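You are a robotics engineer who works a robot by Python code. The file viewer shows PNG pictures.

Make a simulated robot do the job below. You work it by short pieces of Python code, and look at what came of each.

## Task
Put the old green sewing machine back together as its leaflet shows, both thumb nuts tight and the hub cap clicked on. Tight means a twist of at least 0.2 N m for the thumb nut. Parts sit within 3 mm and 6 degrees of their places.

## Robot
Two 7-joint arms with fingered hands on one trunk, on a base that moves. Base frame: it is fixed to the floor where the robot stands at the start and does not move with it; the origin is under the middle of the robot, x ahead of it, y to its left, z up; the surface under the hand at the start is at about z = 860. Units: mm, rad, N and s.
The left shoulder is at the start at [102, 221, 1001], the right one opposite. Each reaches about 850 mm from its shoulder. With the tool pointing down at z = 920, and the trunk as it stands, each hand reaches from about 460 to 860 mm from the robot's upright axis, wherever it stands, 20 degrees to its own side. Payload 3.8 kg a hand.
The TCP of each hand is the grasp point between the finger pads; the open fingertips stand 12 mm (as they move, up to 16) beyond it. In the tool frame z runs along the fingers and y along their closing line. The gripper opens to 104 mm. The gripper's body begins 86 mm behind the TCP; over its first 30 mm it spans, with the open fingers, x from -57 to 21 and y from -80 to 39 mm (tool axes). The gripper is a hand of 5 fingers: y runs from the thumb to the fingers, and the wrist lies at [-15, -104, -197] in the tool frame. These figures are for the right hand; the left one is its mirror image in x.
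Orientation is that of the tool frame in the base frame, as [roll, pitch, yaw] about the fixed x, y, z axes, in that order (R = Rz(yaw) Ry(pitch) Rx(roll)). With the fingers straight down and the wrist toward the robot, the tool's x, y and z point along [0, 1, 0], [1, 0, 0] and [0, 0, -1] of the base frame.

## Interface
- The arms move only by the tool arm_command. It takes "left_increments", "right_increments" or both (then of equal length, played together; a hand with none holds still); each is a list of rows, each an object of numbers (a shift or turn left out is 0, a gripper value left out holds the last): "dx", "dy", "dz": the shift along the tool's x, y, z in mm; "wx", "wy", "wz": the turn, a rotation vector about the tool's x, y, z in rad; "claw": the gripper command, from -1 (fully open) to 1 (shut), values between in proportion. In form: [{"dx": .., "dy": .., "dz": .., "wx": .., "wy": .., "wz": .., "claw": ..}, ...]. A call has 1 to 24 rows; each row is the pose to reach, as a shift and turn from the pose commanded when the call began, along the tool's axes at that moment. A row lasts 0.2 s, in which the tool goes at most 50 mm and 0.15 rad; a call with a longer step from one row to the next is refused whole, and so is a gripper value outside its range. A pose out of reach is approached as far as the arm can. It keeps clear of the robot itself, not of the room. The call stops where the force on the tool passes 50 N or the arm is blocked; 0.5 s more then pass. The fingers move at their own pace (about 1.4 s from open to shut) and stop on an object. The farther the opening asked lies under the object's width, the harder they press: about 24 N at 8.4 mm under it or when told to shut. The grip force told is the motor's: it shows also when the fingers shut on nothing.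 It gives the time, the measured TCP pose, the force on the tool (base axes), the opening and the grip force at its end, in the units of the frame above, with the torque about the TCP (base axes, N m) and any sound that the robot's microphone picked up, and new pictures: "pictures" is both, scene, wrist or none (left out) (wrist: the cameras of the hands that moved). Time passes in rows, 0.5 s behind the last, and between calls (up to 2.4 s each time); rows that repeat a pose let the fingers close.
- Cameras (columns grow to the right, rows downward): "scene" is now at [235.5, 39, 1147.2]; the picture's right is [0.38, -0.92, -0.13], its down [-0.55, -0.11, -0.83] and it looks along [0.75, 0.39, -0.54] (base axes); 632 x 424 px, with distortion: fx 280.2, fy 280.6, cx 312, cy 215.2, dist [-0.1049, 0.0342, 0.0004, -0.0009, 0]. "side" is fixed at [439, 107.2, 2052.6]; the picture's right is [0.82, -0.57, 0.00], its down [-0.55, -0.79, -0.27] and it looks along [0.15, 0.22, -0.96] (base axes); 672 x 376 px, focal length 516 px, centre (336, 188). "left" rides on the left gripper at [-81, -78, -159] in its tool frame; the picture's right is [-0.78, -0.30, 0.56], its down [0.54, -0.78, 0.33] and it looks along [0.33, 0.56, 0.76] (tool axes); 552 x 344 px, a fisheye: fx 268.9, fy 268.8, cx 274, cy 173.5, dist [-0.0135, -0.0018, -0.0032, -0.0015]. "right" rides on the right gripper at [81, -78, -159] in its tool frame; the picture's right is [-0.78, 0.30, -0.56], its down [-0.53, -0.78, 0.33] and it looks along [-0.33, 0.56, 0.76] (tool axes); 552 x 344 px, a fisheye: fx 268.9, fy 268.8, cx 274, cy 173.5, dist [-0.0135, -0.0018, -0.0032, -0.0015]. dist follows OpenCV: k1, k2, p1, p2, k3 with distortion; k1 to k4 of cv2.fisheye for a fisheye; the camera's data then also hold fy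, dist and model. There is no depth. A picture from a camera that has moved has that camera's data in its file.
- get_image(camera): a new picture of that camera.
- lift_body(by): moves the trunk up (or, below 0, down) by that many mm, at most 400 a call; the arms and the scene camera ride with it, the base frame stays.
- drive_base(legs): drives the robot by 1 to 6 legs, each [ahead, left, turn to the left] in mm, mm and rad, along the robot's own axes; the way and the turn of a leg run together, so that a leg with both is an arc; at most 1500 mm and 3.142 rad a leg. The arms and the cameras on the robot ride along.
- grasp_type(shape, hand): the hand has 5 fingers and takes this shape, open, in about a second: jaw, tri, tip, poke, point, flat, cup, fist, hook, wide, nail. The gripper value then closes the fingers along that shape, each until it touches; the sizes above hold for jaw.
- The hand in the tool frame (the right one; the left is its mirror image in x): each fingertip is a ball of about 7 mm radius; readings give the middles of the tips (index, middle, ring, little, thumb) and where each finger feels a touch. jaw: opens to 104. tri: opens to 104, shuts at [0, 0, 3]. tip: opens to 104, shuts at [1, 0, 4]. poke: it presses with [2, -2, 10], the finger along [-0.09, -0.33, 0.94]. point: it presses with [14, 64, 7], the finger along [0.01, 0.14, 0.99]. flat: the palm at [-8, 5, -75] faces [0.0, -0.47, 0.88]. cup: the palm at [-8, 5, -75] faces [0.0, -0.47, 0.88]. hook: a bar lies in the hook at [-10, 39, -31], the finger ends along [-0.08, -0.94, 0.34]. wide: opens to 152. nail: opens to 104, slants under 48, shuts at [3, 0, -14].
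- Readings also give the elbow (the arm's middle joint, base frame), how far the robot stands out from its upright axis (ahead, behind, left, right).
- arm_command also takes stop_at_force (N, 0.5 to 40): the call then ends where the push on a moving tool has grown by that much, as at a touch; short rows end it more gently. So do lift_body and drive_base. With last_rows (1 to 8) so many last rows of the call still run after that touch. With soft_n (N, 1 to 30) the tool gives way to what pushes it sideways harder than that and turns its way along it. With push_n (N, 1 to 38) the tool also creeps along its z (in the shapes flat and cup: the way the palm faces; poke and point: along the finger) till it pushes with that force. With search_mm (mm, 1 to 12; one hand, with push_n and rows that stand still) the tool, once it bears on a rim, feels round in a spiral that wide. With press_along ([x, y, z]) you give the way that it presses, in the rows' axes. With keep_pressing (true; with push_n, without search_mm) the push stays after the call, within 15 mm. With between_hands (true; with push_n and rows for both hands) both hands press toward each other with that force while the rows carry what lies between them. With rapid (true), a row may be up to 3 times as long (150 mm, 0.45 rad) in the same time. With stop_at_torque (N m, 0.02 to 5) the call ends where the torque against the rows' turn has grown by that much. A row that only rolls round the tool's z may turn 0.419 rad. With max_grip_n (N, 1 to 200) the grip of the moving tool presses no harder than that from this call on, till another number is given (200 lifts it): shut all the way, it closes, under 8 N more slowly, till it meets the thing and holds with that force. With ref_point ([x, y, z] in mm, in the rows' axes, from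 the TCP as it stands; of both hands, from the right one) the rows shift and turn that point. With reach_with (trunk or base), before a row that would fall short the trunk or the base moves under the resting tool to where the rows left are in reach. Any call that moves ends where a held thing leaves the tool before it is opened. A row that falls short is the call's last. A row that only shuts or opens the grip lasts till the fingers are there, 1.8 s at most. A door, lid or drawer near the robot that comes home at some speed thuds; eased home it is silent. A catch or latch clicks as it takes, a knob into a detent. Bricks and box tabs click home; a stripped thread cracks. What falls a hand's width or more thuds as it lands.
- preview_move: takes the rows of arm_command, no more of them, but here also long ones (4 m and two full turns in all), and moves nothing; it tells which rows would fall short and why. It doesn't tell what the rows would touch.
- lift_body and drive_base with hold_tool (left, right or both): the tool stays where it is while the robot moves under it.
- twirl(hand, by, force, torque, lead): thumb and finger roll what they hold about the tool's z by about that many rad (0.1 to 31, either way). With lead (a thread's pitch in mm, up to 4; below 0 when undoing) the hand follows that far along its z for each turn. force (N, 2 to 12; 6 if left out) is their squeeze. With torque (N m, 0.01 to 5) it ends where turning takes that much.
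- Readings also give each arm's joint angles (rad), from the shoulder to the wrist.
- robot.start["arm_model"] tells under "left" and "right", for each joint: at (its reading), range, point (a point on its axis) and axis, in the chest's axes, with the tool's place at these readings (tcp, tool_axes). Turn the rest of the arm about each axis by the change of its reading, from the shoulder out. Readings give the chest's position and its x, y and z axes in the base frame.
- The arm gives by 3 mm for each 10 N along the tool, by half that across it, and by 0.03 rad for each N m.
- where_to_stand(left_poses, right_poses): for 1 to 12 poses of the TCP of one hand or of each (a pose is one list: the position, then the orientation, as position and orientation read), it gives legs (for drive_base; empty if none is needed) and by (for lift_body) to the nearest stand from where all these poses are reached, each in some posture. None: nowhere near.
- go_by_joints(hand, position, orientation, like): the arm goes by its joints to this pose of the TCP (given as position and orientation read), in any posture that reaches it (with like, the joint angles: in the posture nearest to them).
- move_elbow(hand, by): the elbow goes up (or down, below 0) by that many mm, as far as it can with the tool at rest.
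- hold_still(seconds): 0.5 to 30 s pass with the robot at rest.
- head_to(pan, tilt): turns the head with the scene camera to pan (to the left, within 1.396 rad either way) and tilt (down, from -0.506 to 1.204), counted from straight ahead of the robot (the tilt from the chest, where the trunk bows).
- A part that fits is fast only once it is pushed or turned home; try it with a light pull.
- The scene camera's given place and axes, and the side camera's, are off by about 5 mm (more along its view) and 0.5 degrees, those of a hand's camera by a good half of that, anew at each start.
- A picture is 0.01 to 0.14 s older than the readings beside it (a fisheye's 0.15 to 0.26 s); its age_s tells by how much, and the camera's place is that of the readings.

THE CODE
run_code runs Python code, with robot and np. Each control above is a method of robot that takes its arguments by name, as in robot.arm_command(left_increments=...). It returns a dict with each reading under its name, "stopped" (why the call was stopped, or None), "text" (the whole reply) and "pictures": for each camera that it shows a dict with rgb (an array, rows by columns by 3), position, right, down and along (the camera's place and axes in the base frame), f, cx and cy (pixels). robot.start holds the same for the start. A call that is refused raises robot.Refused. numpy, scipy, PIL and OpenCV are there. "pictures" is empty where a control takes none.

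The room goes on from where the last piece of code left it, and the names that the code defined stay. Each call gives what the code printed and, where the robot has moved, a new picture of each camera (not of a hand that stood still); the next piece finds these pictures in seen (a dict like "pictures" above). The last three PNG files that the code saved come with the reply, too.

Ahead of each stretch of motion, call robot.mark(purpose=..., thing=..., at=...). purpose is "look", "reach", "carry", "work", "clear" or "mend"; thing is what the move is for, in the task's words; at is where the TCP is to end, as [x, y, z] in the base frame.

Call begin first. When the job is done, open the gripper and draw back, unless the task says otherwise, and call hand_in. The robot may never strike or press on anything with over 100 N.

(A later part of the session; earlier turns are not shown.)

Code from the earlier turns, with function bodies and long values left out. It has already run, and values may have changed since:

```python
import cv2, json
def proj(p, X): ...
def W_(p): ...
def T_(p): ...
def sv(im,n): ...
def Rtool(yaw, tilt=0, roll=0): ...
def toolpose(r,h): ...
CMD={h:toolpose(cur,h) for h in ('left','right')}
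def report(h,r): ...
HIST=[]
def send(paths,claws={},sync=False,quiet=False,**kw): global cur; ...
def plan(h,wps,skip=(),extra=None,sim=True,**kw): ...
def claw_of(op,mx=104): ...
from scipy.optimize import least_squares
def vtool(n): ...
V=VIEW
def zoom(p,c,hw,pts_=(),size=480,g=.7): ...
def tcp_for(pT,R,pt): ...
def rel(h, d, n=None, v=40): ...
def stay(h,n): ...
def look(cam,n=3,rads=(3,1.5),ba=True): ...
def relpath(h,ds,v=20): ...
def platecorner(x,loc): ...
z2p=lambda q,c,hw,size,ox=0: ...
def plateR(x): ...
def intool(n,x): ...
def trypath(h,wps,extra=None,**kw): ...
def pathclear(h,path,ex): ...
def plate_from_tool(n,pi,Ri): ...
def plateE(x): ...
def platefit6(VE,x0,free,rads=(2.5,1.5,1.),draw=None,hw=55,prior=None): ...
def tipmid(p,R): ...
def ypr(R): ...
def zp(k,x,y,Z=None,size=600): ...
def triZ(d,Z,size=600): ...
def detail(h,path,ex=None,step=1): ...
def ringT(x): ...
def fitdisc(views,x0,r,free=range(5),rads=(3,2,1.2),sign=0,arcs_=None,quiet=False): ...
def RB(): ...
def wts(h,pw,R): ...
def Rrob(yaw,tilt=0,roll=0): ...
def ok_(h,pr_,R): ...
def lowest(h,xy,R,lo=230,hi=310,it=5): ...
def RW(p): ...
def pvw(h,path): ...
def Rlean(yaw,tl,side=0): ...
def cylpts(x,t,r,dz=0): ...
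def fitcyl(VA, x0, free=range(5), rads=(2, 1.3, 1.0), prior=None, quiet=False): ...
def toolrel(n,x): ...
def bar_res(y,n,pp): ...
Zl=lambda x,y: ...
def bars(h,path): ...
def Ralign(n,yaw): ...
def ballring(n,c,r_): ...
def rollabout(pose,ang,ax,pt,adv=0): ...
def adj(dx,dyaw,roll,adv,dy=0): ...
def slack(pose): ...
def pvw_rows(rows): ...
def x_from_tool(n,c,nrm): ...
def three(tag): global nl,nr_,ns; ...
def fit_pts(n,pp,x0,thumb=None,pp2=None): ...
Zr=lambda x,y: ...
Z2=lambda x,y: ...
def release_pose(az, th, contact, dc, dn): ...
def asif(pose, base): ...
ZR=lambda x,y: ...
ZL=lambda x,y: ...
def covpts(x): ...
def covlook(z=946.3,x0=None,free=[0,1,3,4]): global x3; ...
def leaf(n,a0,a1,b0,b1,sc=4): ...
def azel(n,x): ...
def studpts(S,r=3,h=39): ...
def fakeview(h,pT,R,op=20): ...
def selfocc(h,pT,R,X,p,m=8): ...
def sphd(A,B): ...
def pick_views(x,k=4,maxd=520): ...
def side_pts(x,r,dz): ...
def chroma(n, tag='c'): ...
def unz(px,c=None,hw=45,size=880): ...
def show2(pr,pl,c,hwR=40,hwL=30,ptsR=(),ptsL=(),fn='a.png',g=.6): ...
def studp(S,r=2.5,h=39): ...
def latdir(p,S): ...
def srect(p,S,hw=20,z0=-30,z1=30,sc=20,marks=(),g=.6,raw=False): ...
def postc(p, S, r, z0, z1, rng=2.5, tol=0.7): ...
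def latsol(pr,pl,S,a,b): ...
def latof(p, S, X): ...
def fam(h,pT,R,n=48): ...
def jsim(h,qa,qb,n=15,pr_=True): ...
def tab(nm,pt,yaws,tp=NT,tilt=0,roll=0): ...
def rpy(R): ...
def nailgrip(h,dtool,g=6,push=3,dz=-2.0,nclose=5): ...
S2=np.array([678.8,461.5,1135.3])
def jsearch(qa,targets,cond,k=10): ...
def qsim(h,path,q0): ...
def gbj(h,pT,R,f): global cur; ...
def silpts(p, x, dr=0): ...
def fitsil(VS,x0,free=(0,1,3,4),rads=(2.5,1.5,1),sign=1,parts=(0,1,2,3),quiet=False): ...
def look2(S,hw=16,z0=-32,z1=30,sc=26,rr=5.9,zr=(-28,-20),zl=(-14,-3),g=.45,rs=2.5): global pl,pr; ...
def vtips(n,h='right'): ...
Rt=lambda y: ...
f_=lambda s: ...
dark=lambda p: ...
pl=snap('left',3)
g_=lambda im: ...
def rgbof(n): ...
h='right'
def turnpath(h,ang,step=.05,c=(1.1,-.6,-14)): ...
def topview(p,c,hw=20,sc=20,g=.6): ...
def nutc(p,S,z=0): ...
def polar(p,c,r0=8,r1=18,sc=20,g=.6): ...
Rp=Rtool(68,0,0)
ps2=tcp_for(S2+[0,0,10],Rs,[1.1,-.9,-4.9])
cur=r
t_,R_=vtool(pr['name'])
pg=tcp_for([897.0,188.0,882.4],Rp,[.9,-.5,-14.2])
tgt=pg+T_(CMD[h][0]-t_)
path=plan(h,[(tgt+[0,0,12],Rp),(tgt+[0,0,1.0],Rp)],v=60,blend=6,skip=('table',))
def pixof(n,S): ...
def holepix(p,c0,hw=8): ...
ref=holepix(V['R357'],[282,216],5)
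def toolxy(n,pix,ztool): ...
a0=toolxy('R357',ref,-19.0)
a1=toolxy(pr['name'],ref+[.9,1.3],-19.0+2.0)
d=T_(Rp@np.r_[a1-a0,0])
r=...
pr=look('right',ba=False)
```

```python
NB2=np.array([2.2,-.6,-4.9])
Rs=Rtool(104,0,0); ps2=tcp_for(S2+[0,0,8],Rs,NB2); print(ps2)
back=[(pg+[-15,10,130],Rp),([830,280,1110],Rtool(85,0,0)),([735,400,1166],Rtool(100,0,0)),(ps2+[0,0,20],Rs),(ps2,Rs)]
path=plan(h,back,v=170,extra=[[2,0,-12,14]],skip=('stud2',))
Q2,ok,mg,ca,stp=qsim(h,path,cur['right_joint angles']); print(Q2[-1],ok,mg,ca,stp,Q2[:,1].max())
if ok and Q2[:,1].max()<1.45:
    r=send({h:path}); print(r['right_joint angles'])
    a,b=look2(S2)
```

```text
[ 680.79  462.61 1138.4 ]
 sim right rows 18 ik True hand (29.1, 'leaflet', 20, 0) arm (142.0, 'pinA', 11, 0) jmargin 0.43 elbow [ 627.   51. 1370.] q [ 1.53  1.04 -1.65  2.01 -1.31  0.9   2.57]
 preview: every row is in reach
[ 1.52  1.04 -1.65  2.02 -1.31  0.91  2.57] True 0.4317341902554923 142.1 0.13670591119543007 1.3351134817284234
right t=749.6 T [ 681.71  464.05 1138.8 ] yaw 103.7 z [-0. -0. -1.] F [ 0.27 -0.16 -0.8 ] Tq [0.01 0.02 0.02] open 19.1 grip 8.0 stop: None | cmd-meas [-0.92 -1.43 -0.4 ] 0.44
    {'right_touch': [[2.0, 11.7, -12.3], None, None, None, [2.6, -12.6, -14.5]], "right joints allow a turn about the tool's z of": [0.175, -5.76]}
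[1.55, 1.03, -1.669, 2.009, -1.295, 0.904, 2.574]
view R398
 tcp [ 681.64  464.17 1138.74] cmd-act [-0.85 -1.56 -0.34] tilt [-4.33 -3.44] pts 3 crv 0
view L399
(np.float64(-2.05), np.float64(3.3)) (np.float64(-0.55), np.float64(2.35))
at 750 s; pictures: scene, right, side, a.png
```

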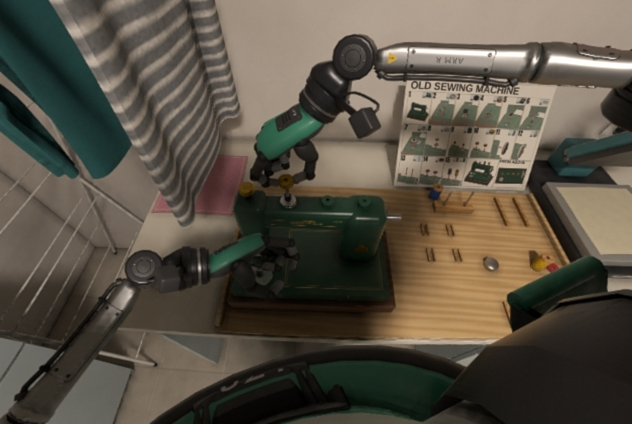

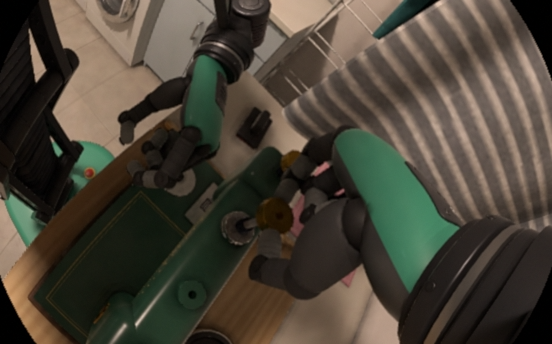

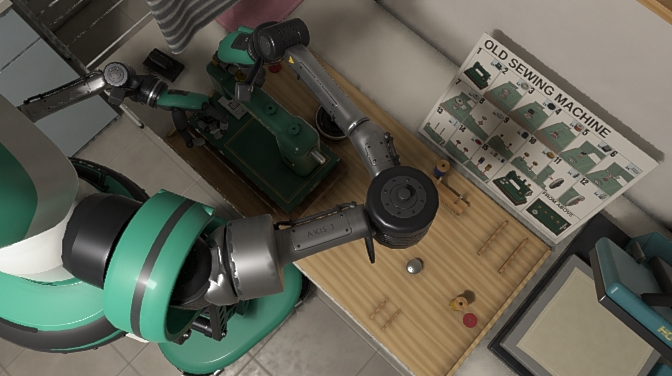

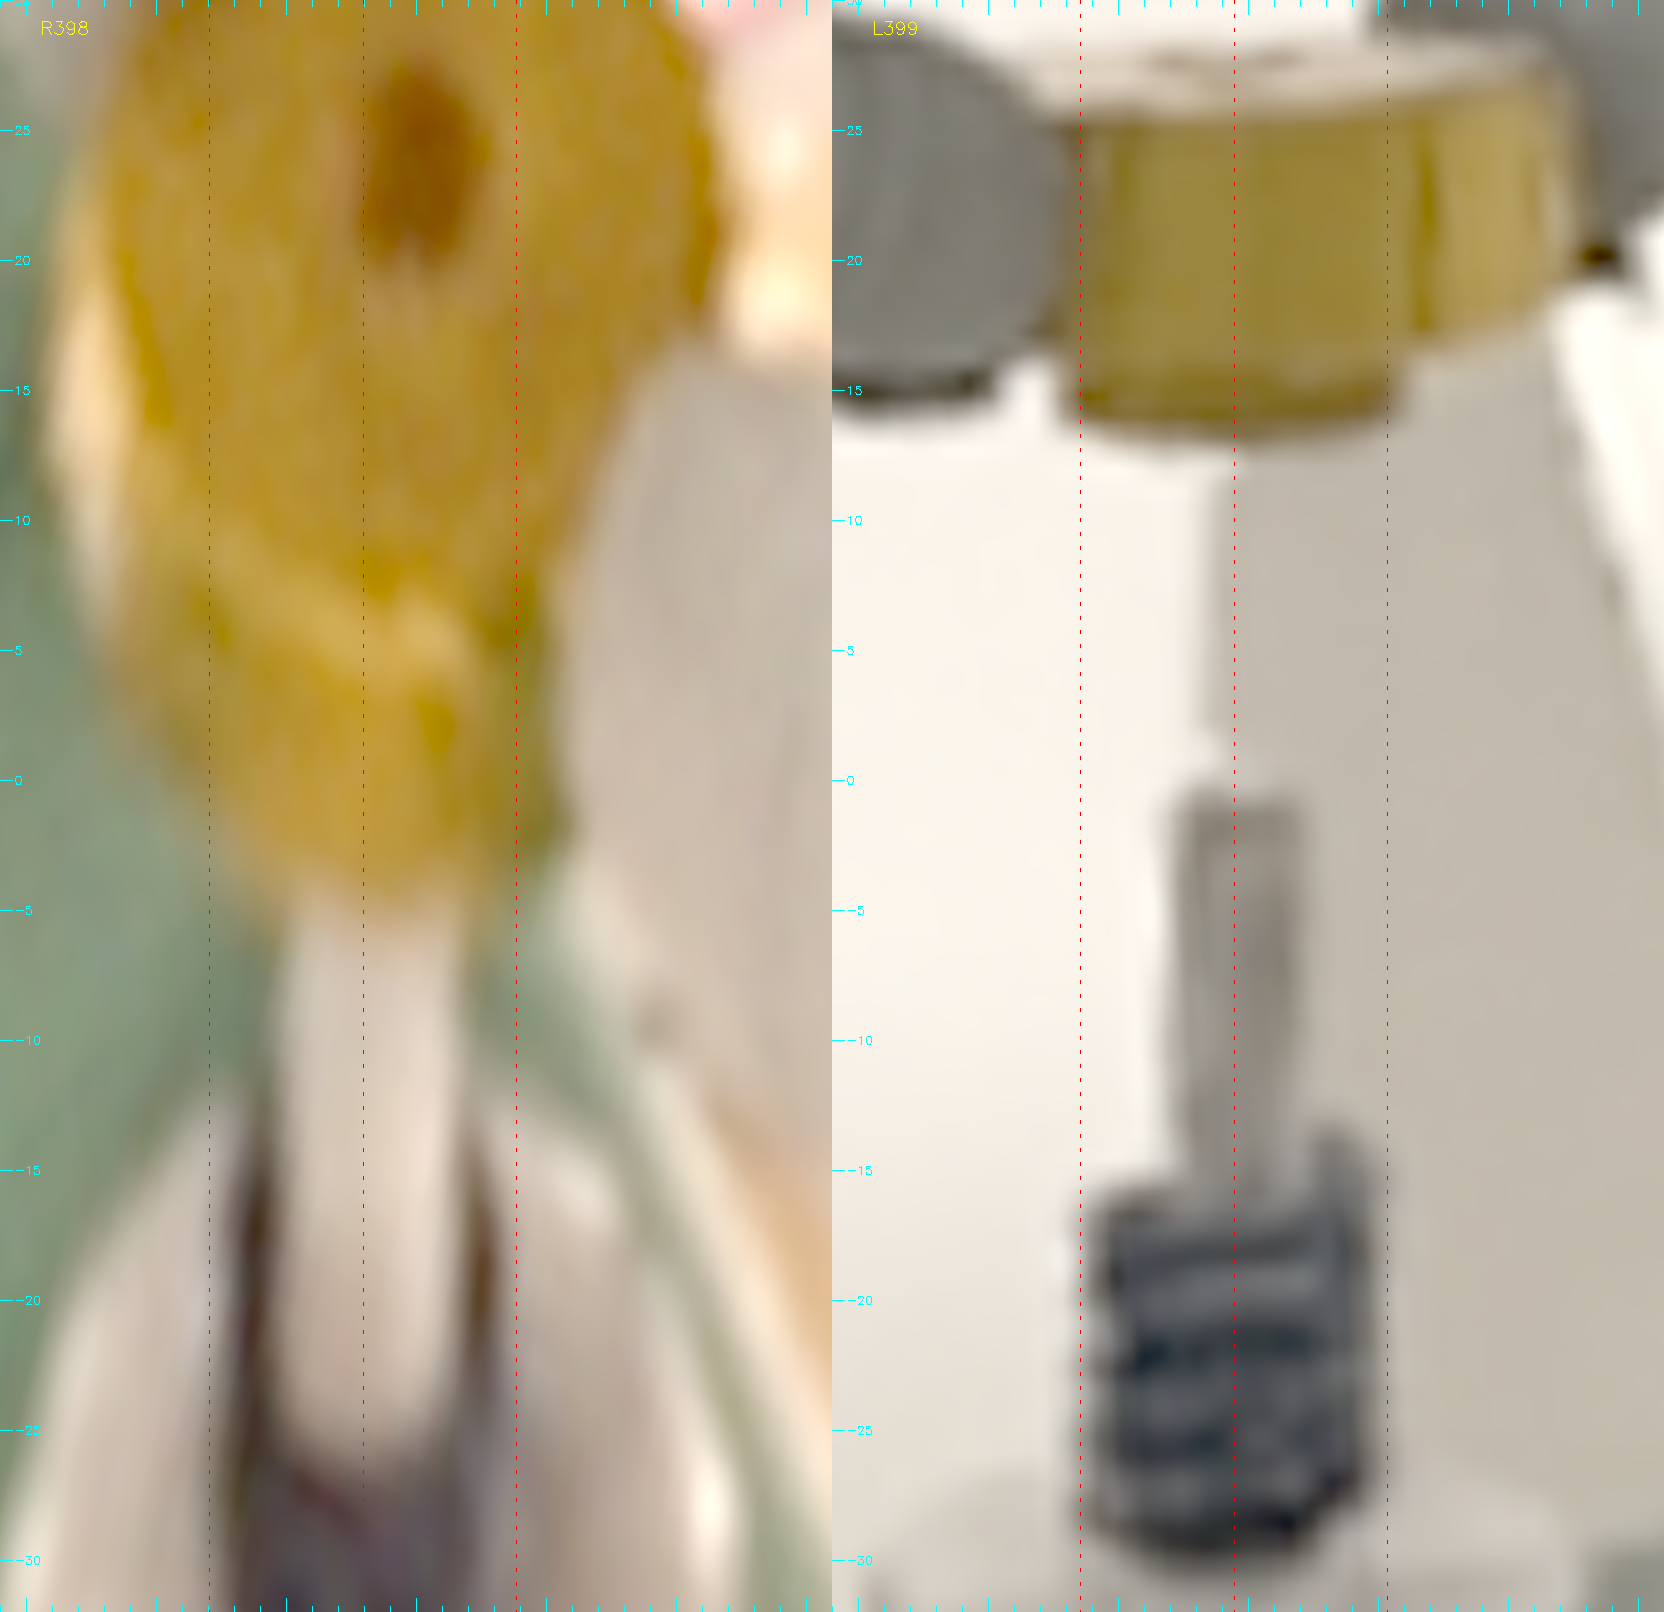

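```python
d=latsol(pr,pl,S2,-2.0,.3); print(d)
r=send({h:relpath(h,[(d[0],d[1],-6),(d[0],d[1],-11)],v=20)},stop_at_force=3)
a,b=look2(S2)
```

```text
[-1.87  0.78  0.  ]
right t=750.9 T [ 681.37  465.25 1128.6 ] yaw 103.7 z [-0. -0. -1.] F [ 0.74 -0.37 -0.6 ] Tq [ 0.01 -0.    0.  ] open 19.1 grip 7.5 stop: None | cmd-meas [-2.44 -1.86 -1.2 ] 0.44
    {'right_touch': [[2.3, 12.2, -10.8], None, None, None, [2.7, -13.2, -13.8]], "right joints allow a turn about the tool's z of": [0.175, -5.76]}
view R400
 tcp [ 680.2   464.84 1128.54] cmd-act [-1.28 -1.45 -1.14] tilt [-4.04 -2.4 ] pts 4 crv 0
view L401
(np.float64(1.75), np.float64(2.2)) (np.float64(-0.75), np.float64(2.4))
at 751 s; pictures: scene, right, side, a.png
```

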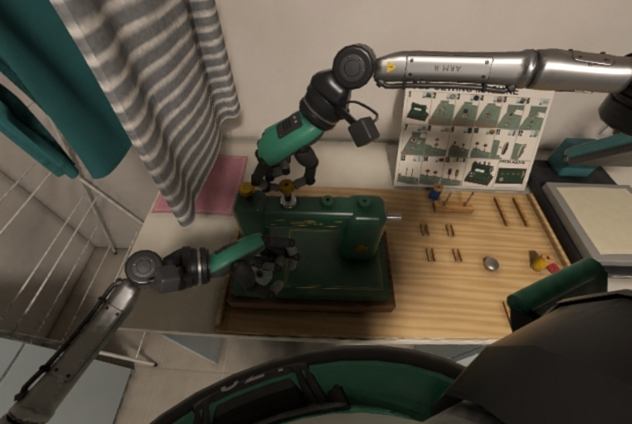

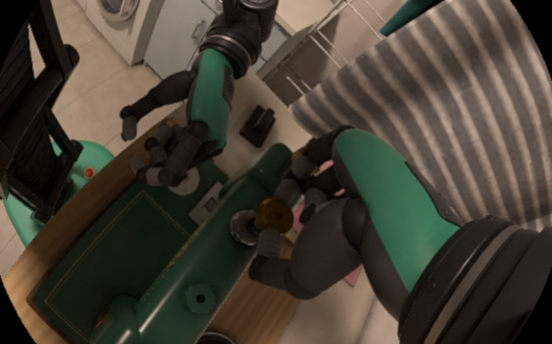

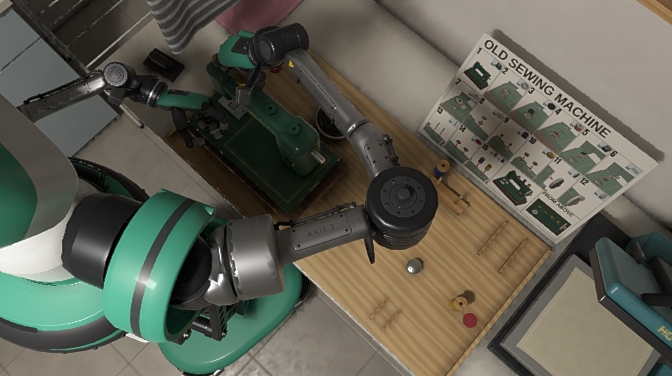

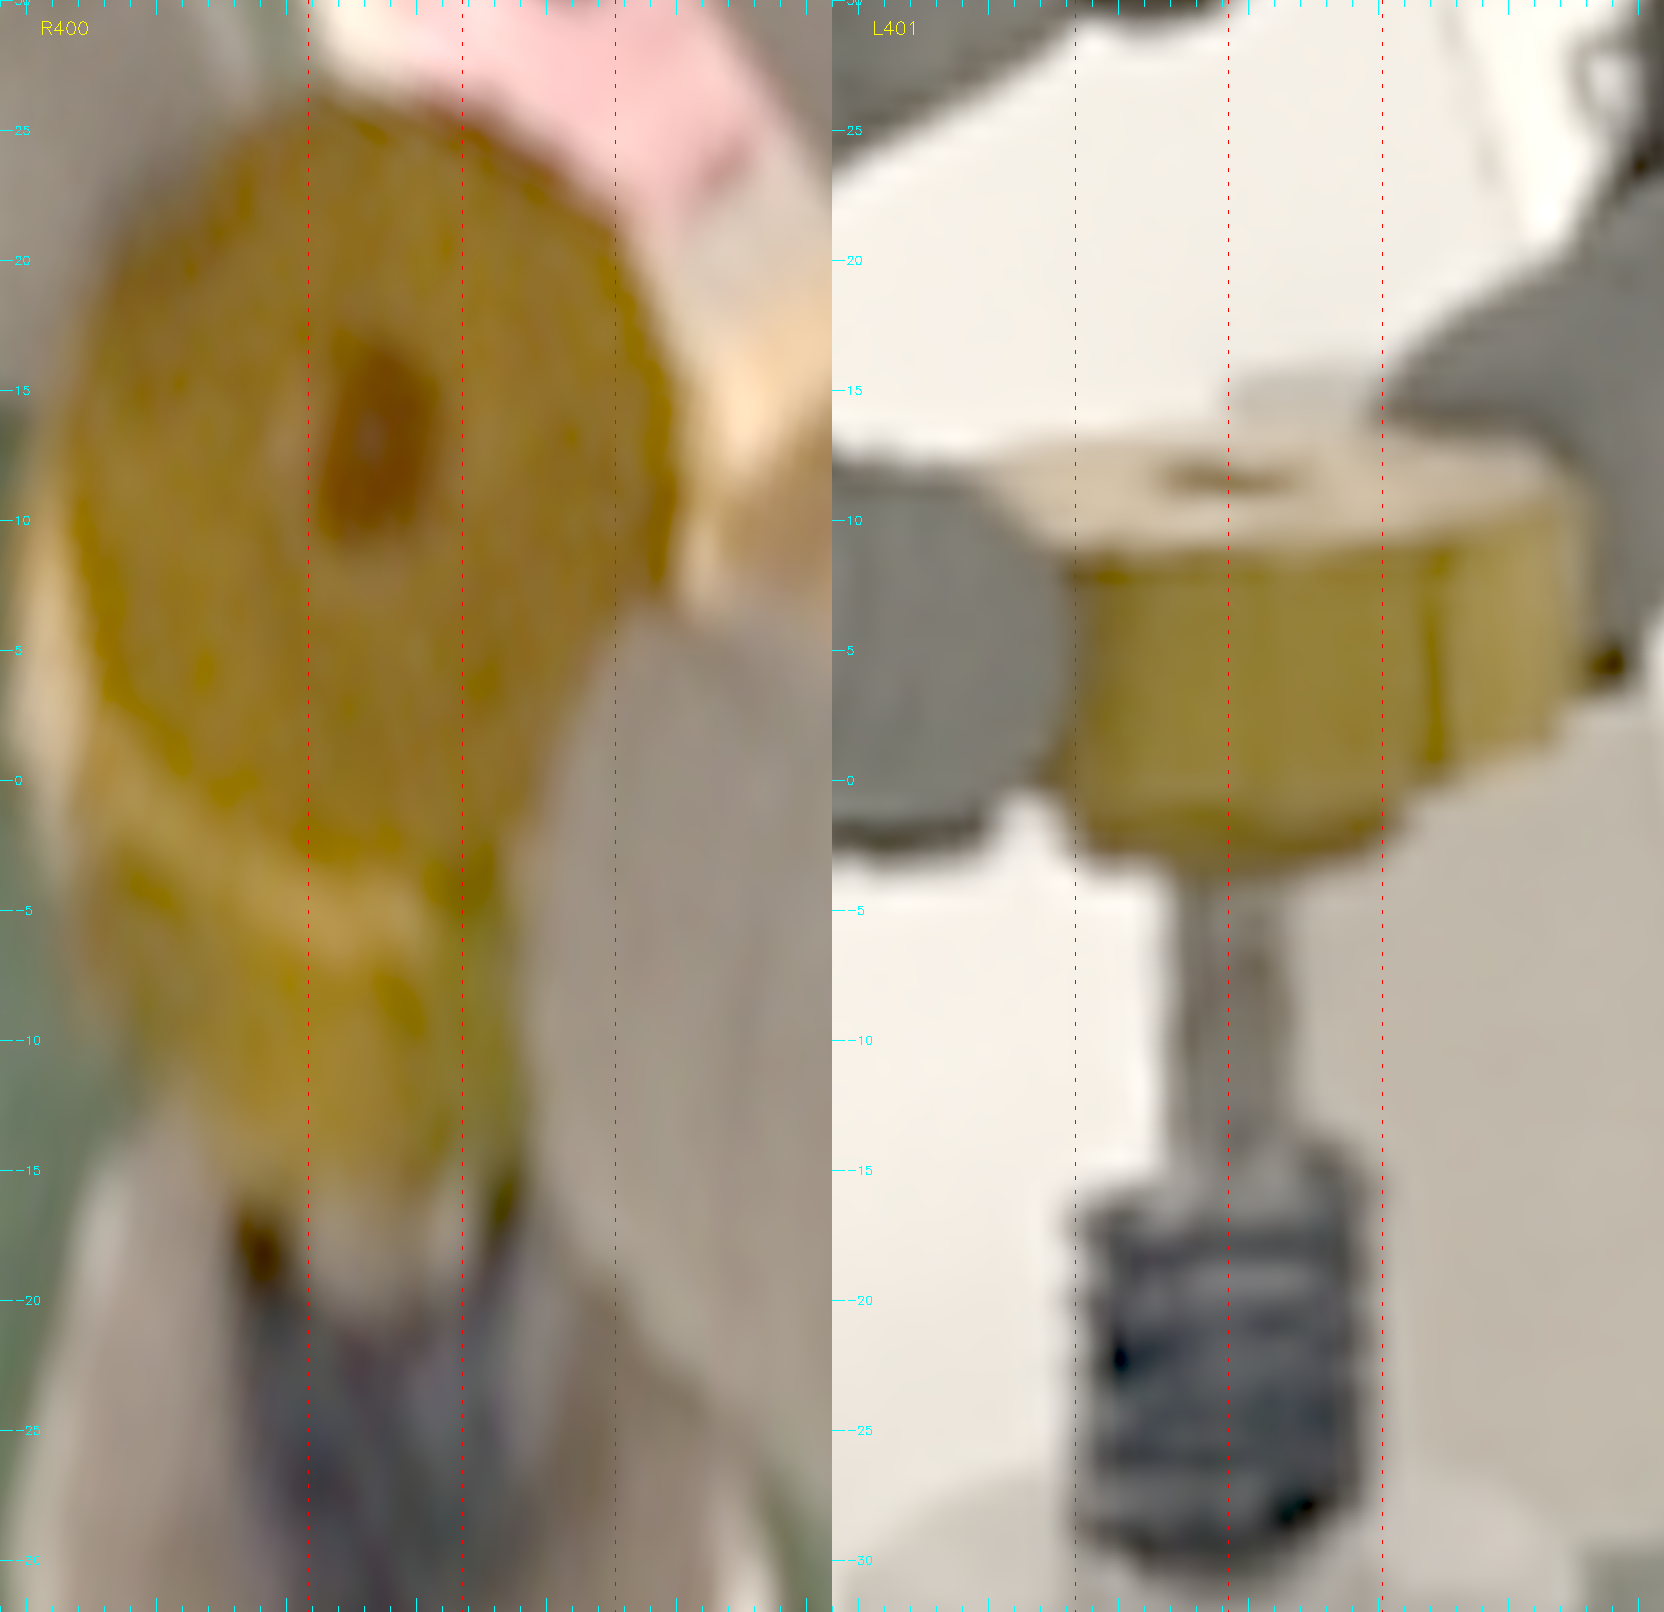

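```python
p,R=CMD[h]
r=send({h:[(p+W_([0,0,-1.5*(i+1)]),R) for i in range(7)]},stop_at_force=2.5)
a,b=look2(S2)
```

```text
right t=752.1 T [ 680.69  464.07 1127.7 ] yaw 103.7 z [-0. -0. -1.] F [ 0.43  0.11 -0.7 ] Tq [ 0.06 -0.    0.01] open 19.2 grip 8.2 stop: stopped in row 4 (right hand): the force on the tool changed by as much as was asked; the commanded pose now lies on the row's line, as far along as the tool got | cmd-meas [ -1.77  -0.68 -10.8 ] 0.44
    {'right_touch': [[2.6, 12.5, -11.4], None, None, None, [2.9, -13.4, -14.4]], "right joints allow a turn about the tool's z of": [0.175, -5.76], 'stopped in row 4 (right hand)': "the force on the tool changed by as much as was asked; the commanded pose now lies on the row's line, as far along as the tool got"}
view R402
 tcp [ 680.19  464.18 1126.94] cmd-act [ 0.5  -0.11  0.76] tilt [-4.12 -2.8 ] pts 4 crv 0
view L403
(np.float64(1.0), np.float64(3.25)) (np.float64(-0.75), np.float64(2.4))
at 752 s; pictures: scene, side, a.png
```

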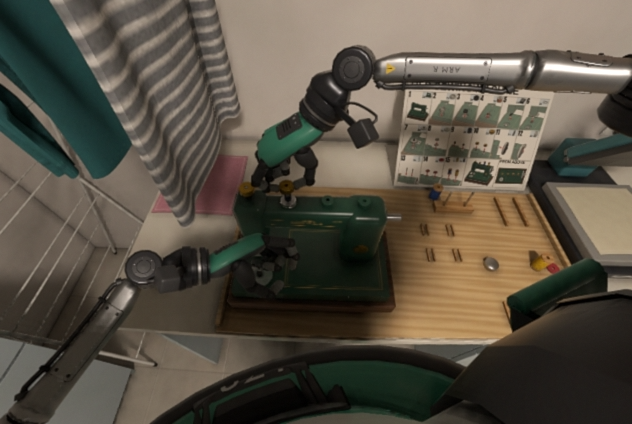

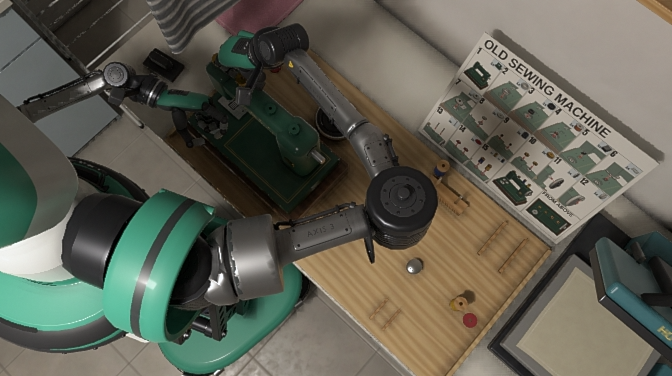

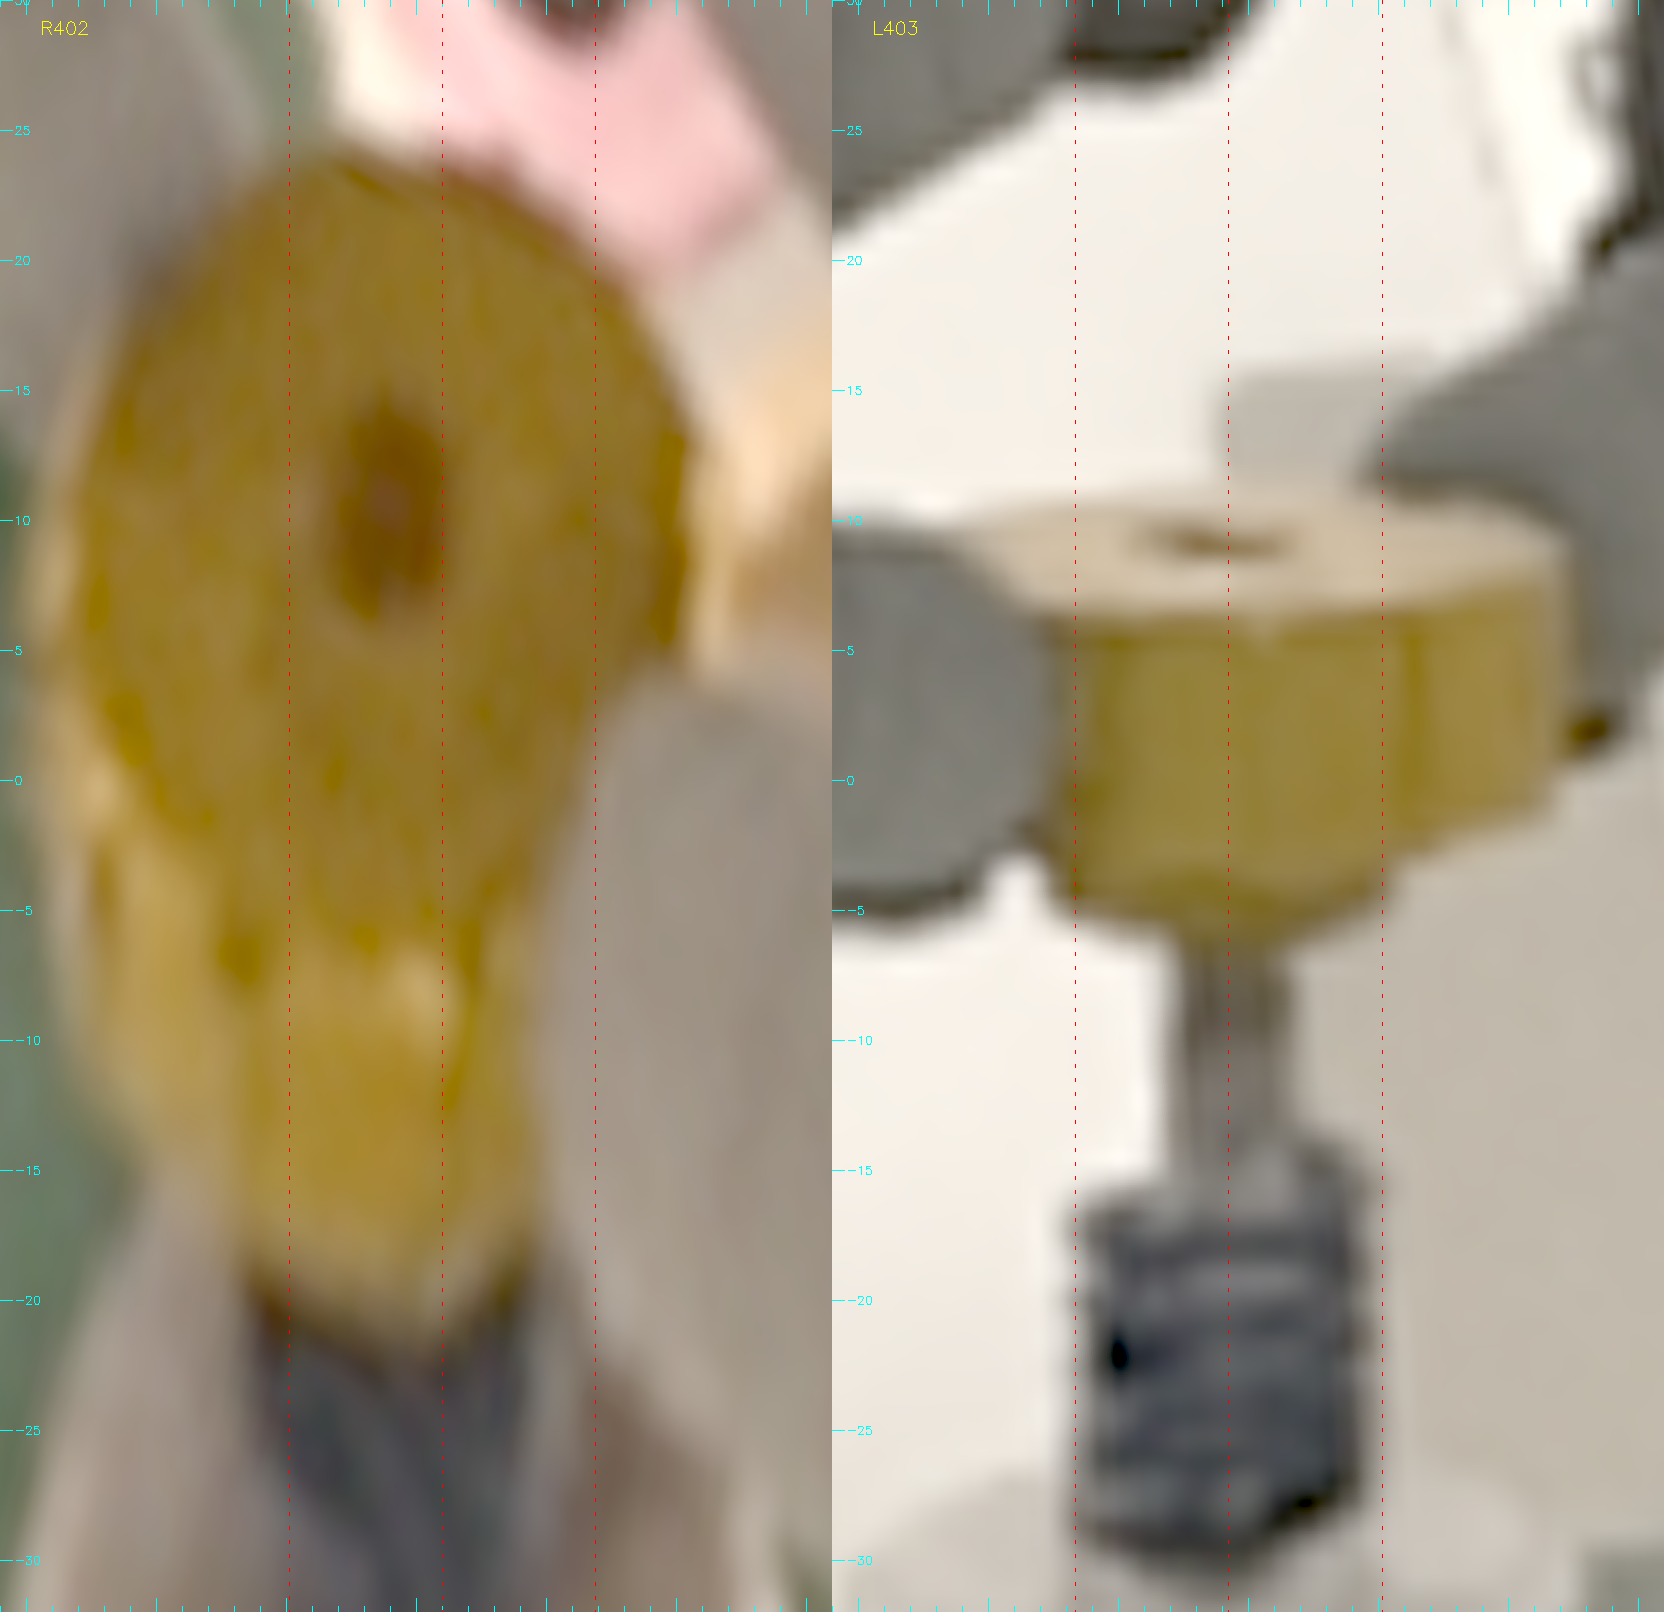

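```python
r=send({h:stay(h,5)},push_n=3,sync=True)
a,b=look2(S2)
```

```text
right t=753.5 T [ 680.89  463.62 1121.  ] yaw 103.7 z [-0. -0. -1.] F [ 1.88 -0.74  3.3 ] Tq [0.04 0.05 0.  ] open 19.4 grip 8.6 stop: None | cmd-meas [-0.2   0.46  6.7 ] 0.13
    {'left_mean force': [0.07, -0.16, 0.0], 'right_mean force': [1.03, -0.33, -0.1], 'right_touch': [[1.2, 12.0, -10.6], None, None, None, [3.4, -13.8, -13.9]], "right joints allow a turn about the tool's z of": [0.175, -5.76]}
view R404
 tcp [ 680.52  464.61 1121.01] cmd-act [ 0.37 -1.   -0.01] tilt [-3.96 -0.06] pts 4 crv 0
view L405
(np.float64(2.47), np.float64(2.2)) (np.float64(-1.05), np.float64(2.1))
at 754 s; pictures: scene, right, side, a.png
```

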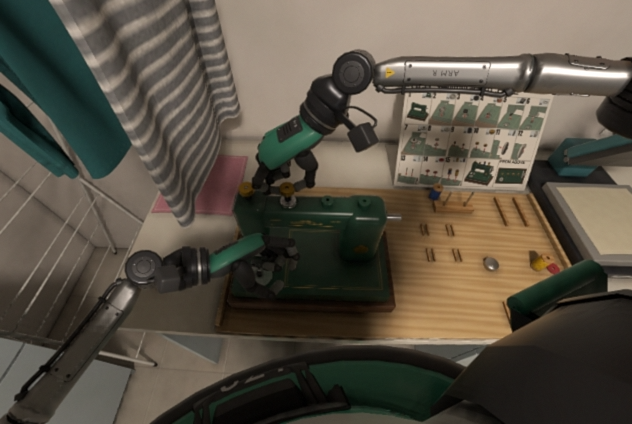

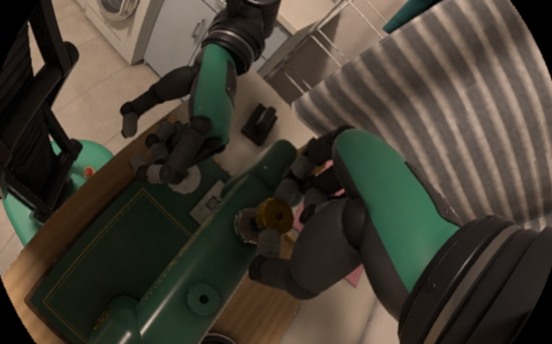

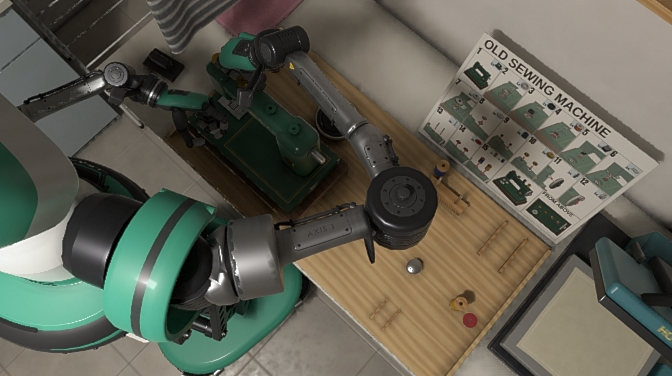

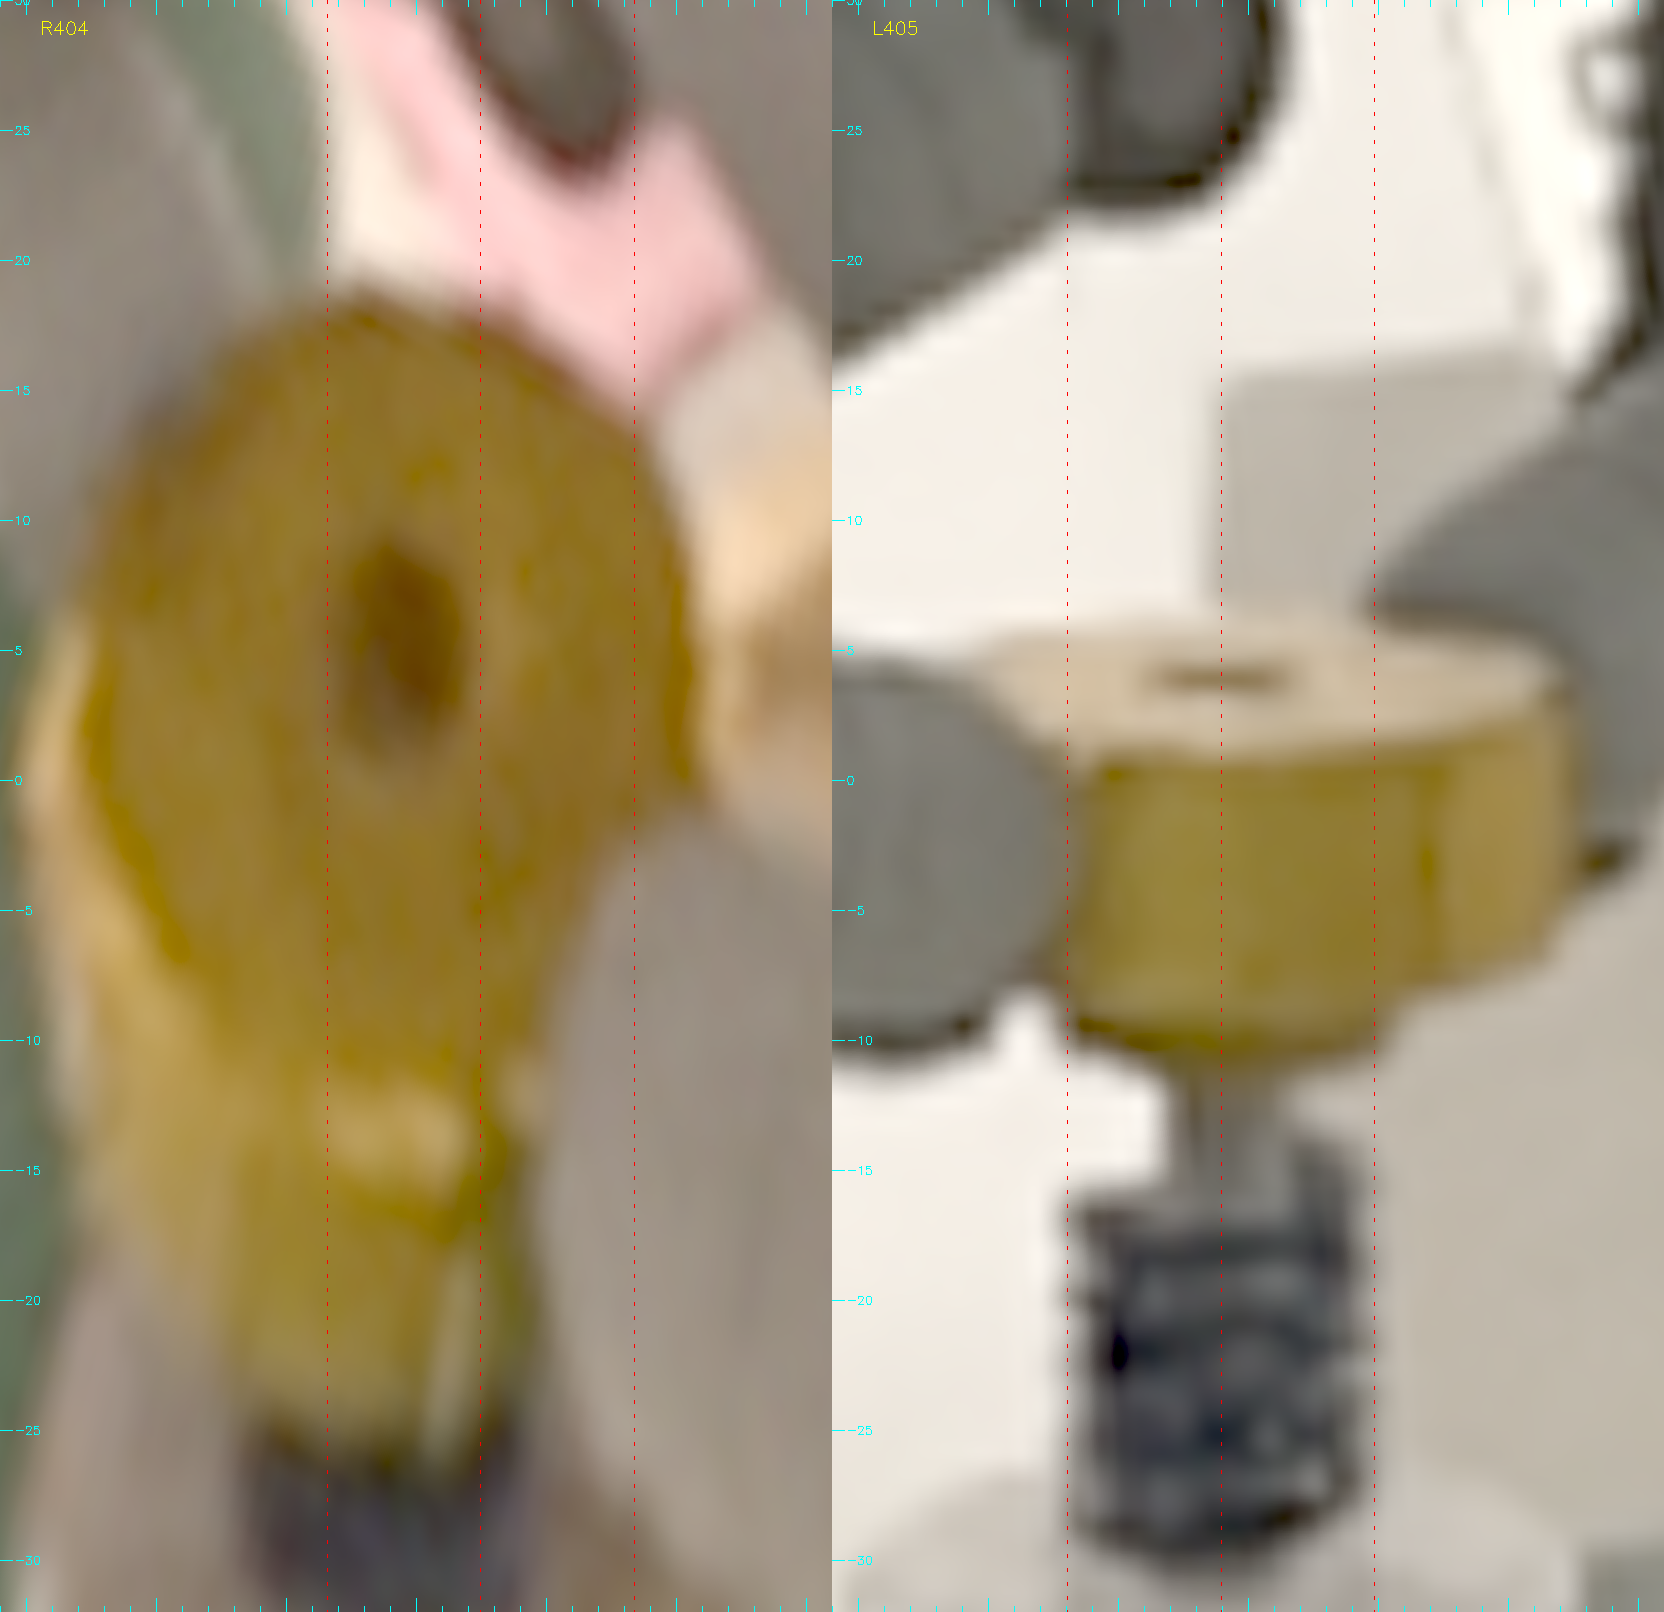

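```python
robot.mark(purpose='work',thing='second thumb nut',at=[float(x) for x in W_([680.5,463.6,1117])])
r=robot.twirl(hand='right',by=18,force=8,lead=1.15); cur=r; HIST.append(r); CMD['right']=toolpose(r,'right')
print(r['text'][r['text'].find('head pan'):]); report('right',r)
a,b=look2(S2)
```

```text
head pan, tilt: [-0.351, 0.948]
fingers rolled: 17.628
strokes: 30
right t=812.8 T [ 680.04  463.91 1116.6 ] yaw 103.7 z [-0. -0. -1.] F [-0.05  0.22 -0.6 ] Tq [-0.01  0.01  0.01] open 27.1 grip 0.1 stop: None | cmd-meas [0. 0. 0.] 0.0
    {'fingers rolled': 17.628, 'strokes': 30}
view R406
 tcp [ 679.85  464.64 1117.06] cmd-act [ 0.19 -0.73 -0.46] tilt [-3.66 -2.57] pts 4 crv 0
view L407
(np.float64(2.4), np.float64(3.55)) (np.float64(2.4), np.float64(3.0))
at 813 s; pictures: scene, right, side, a.png
```

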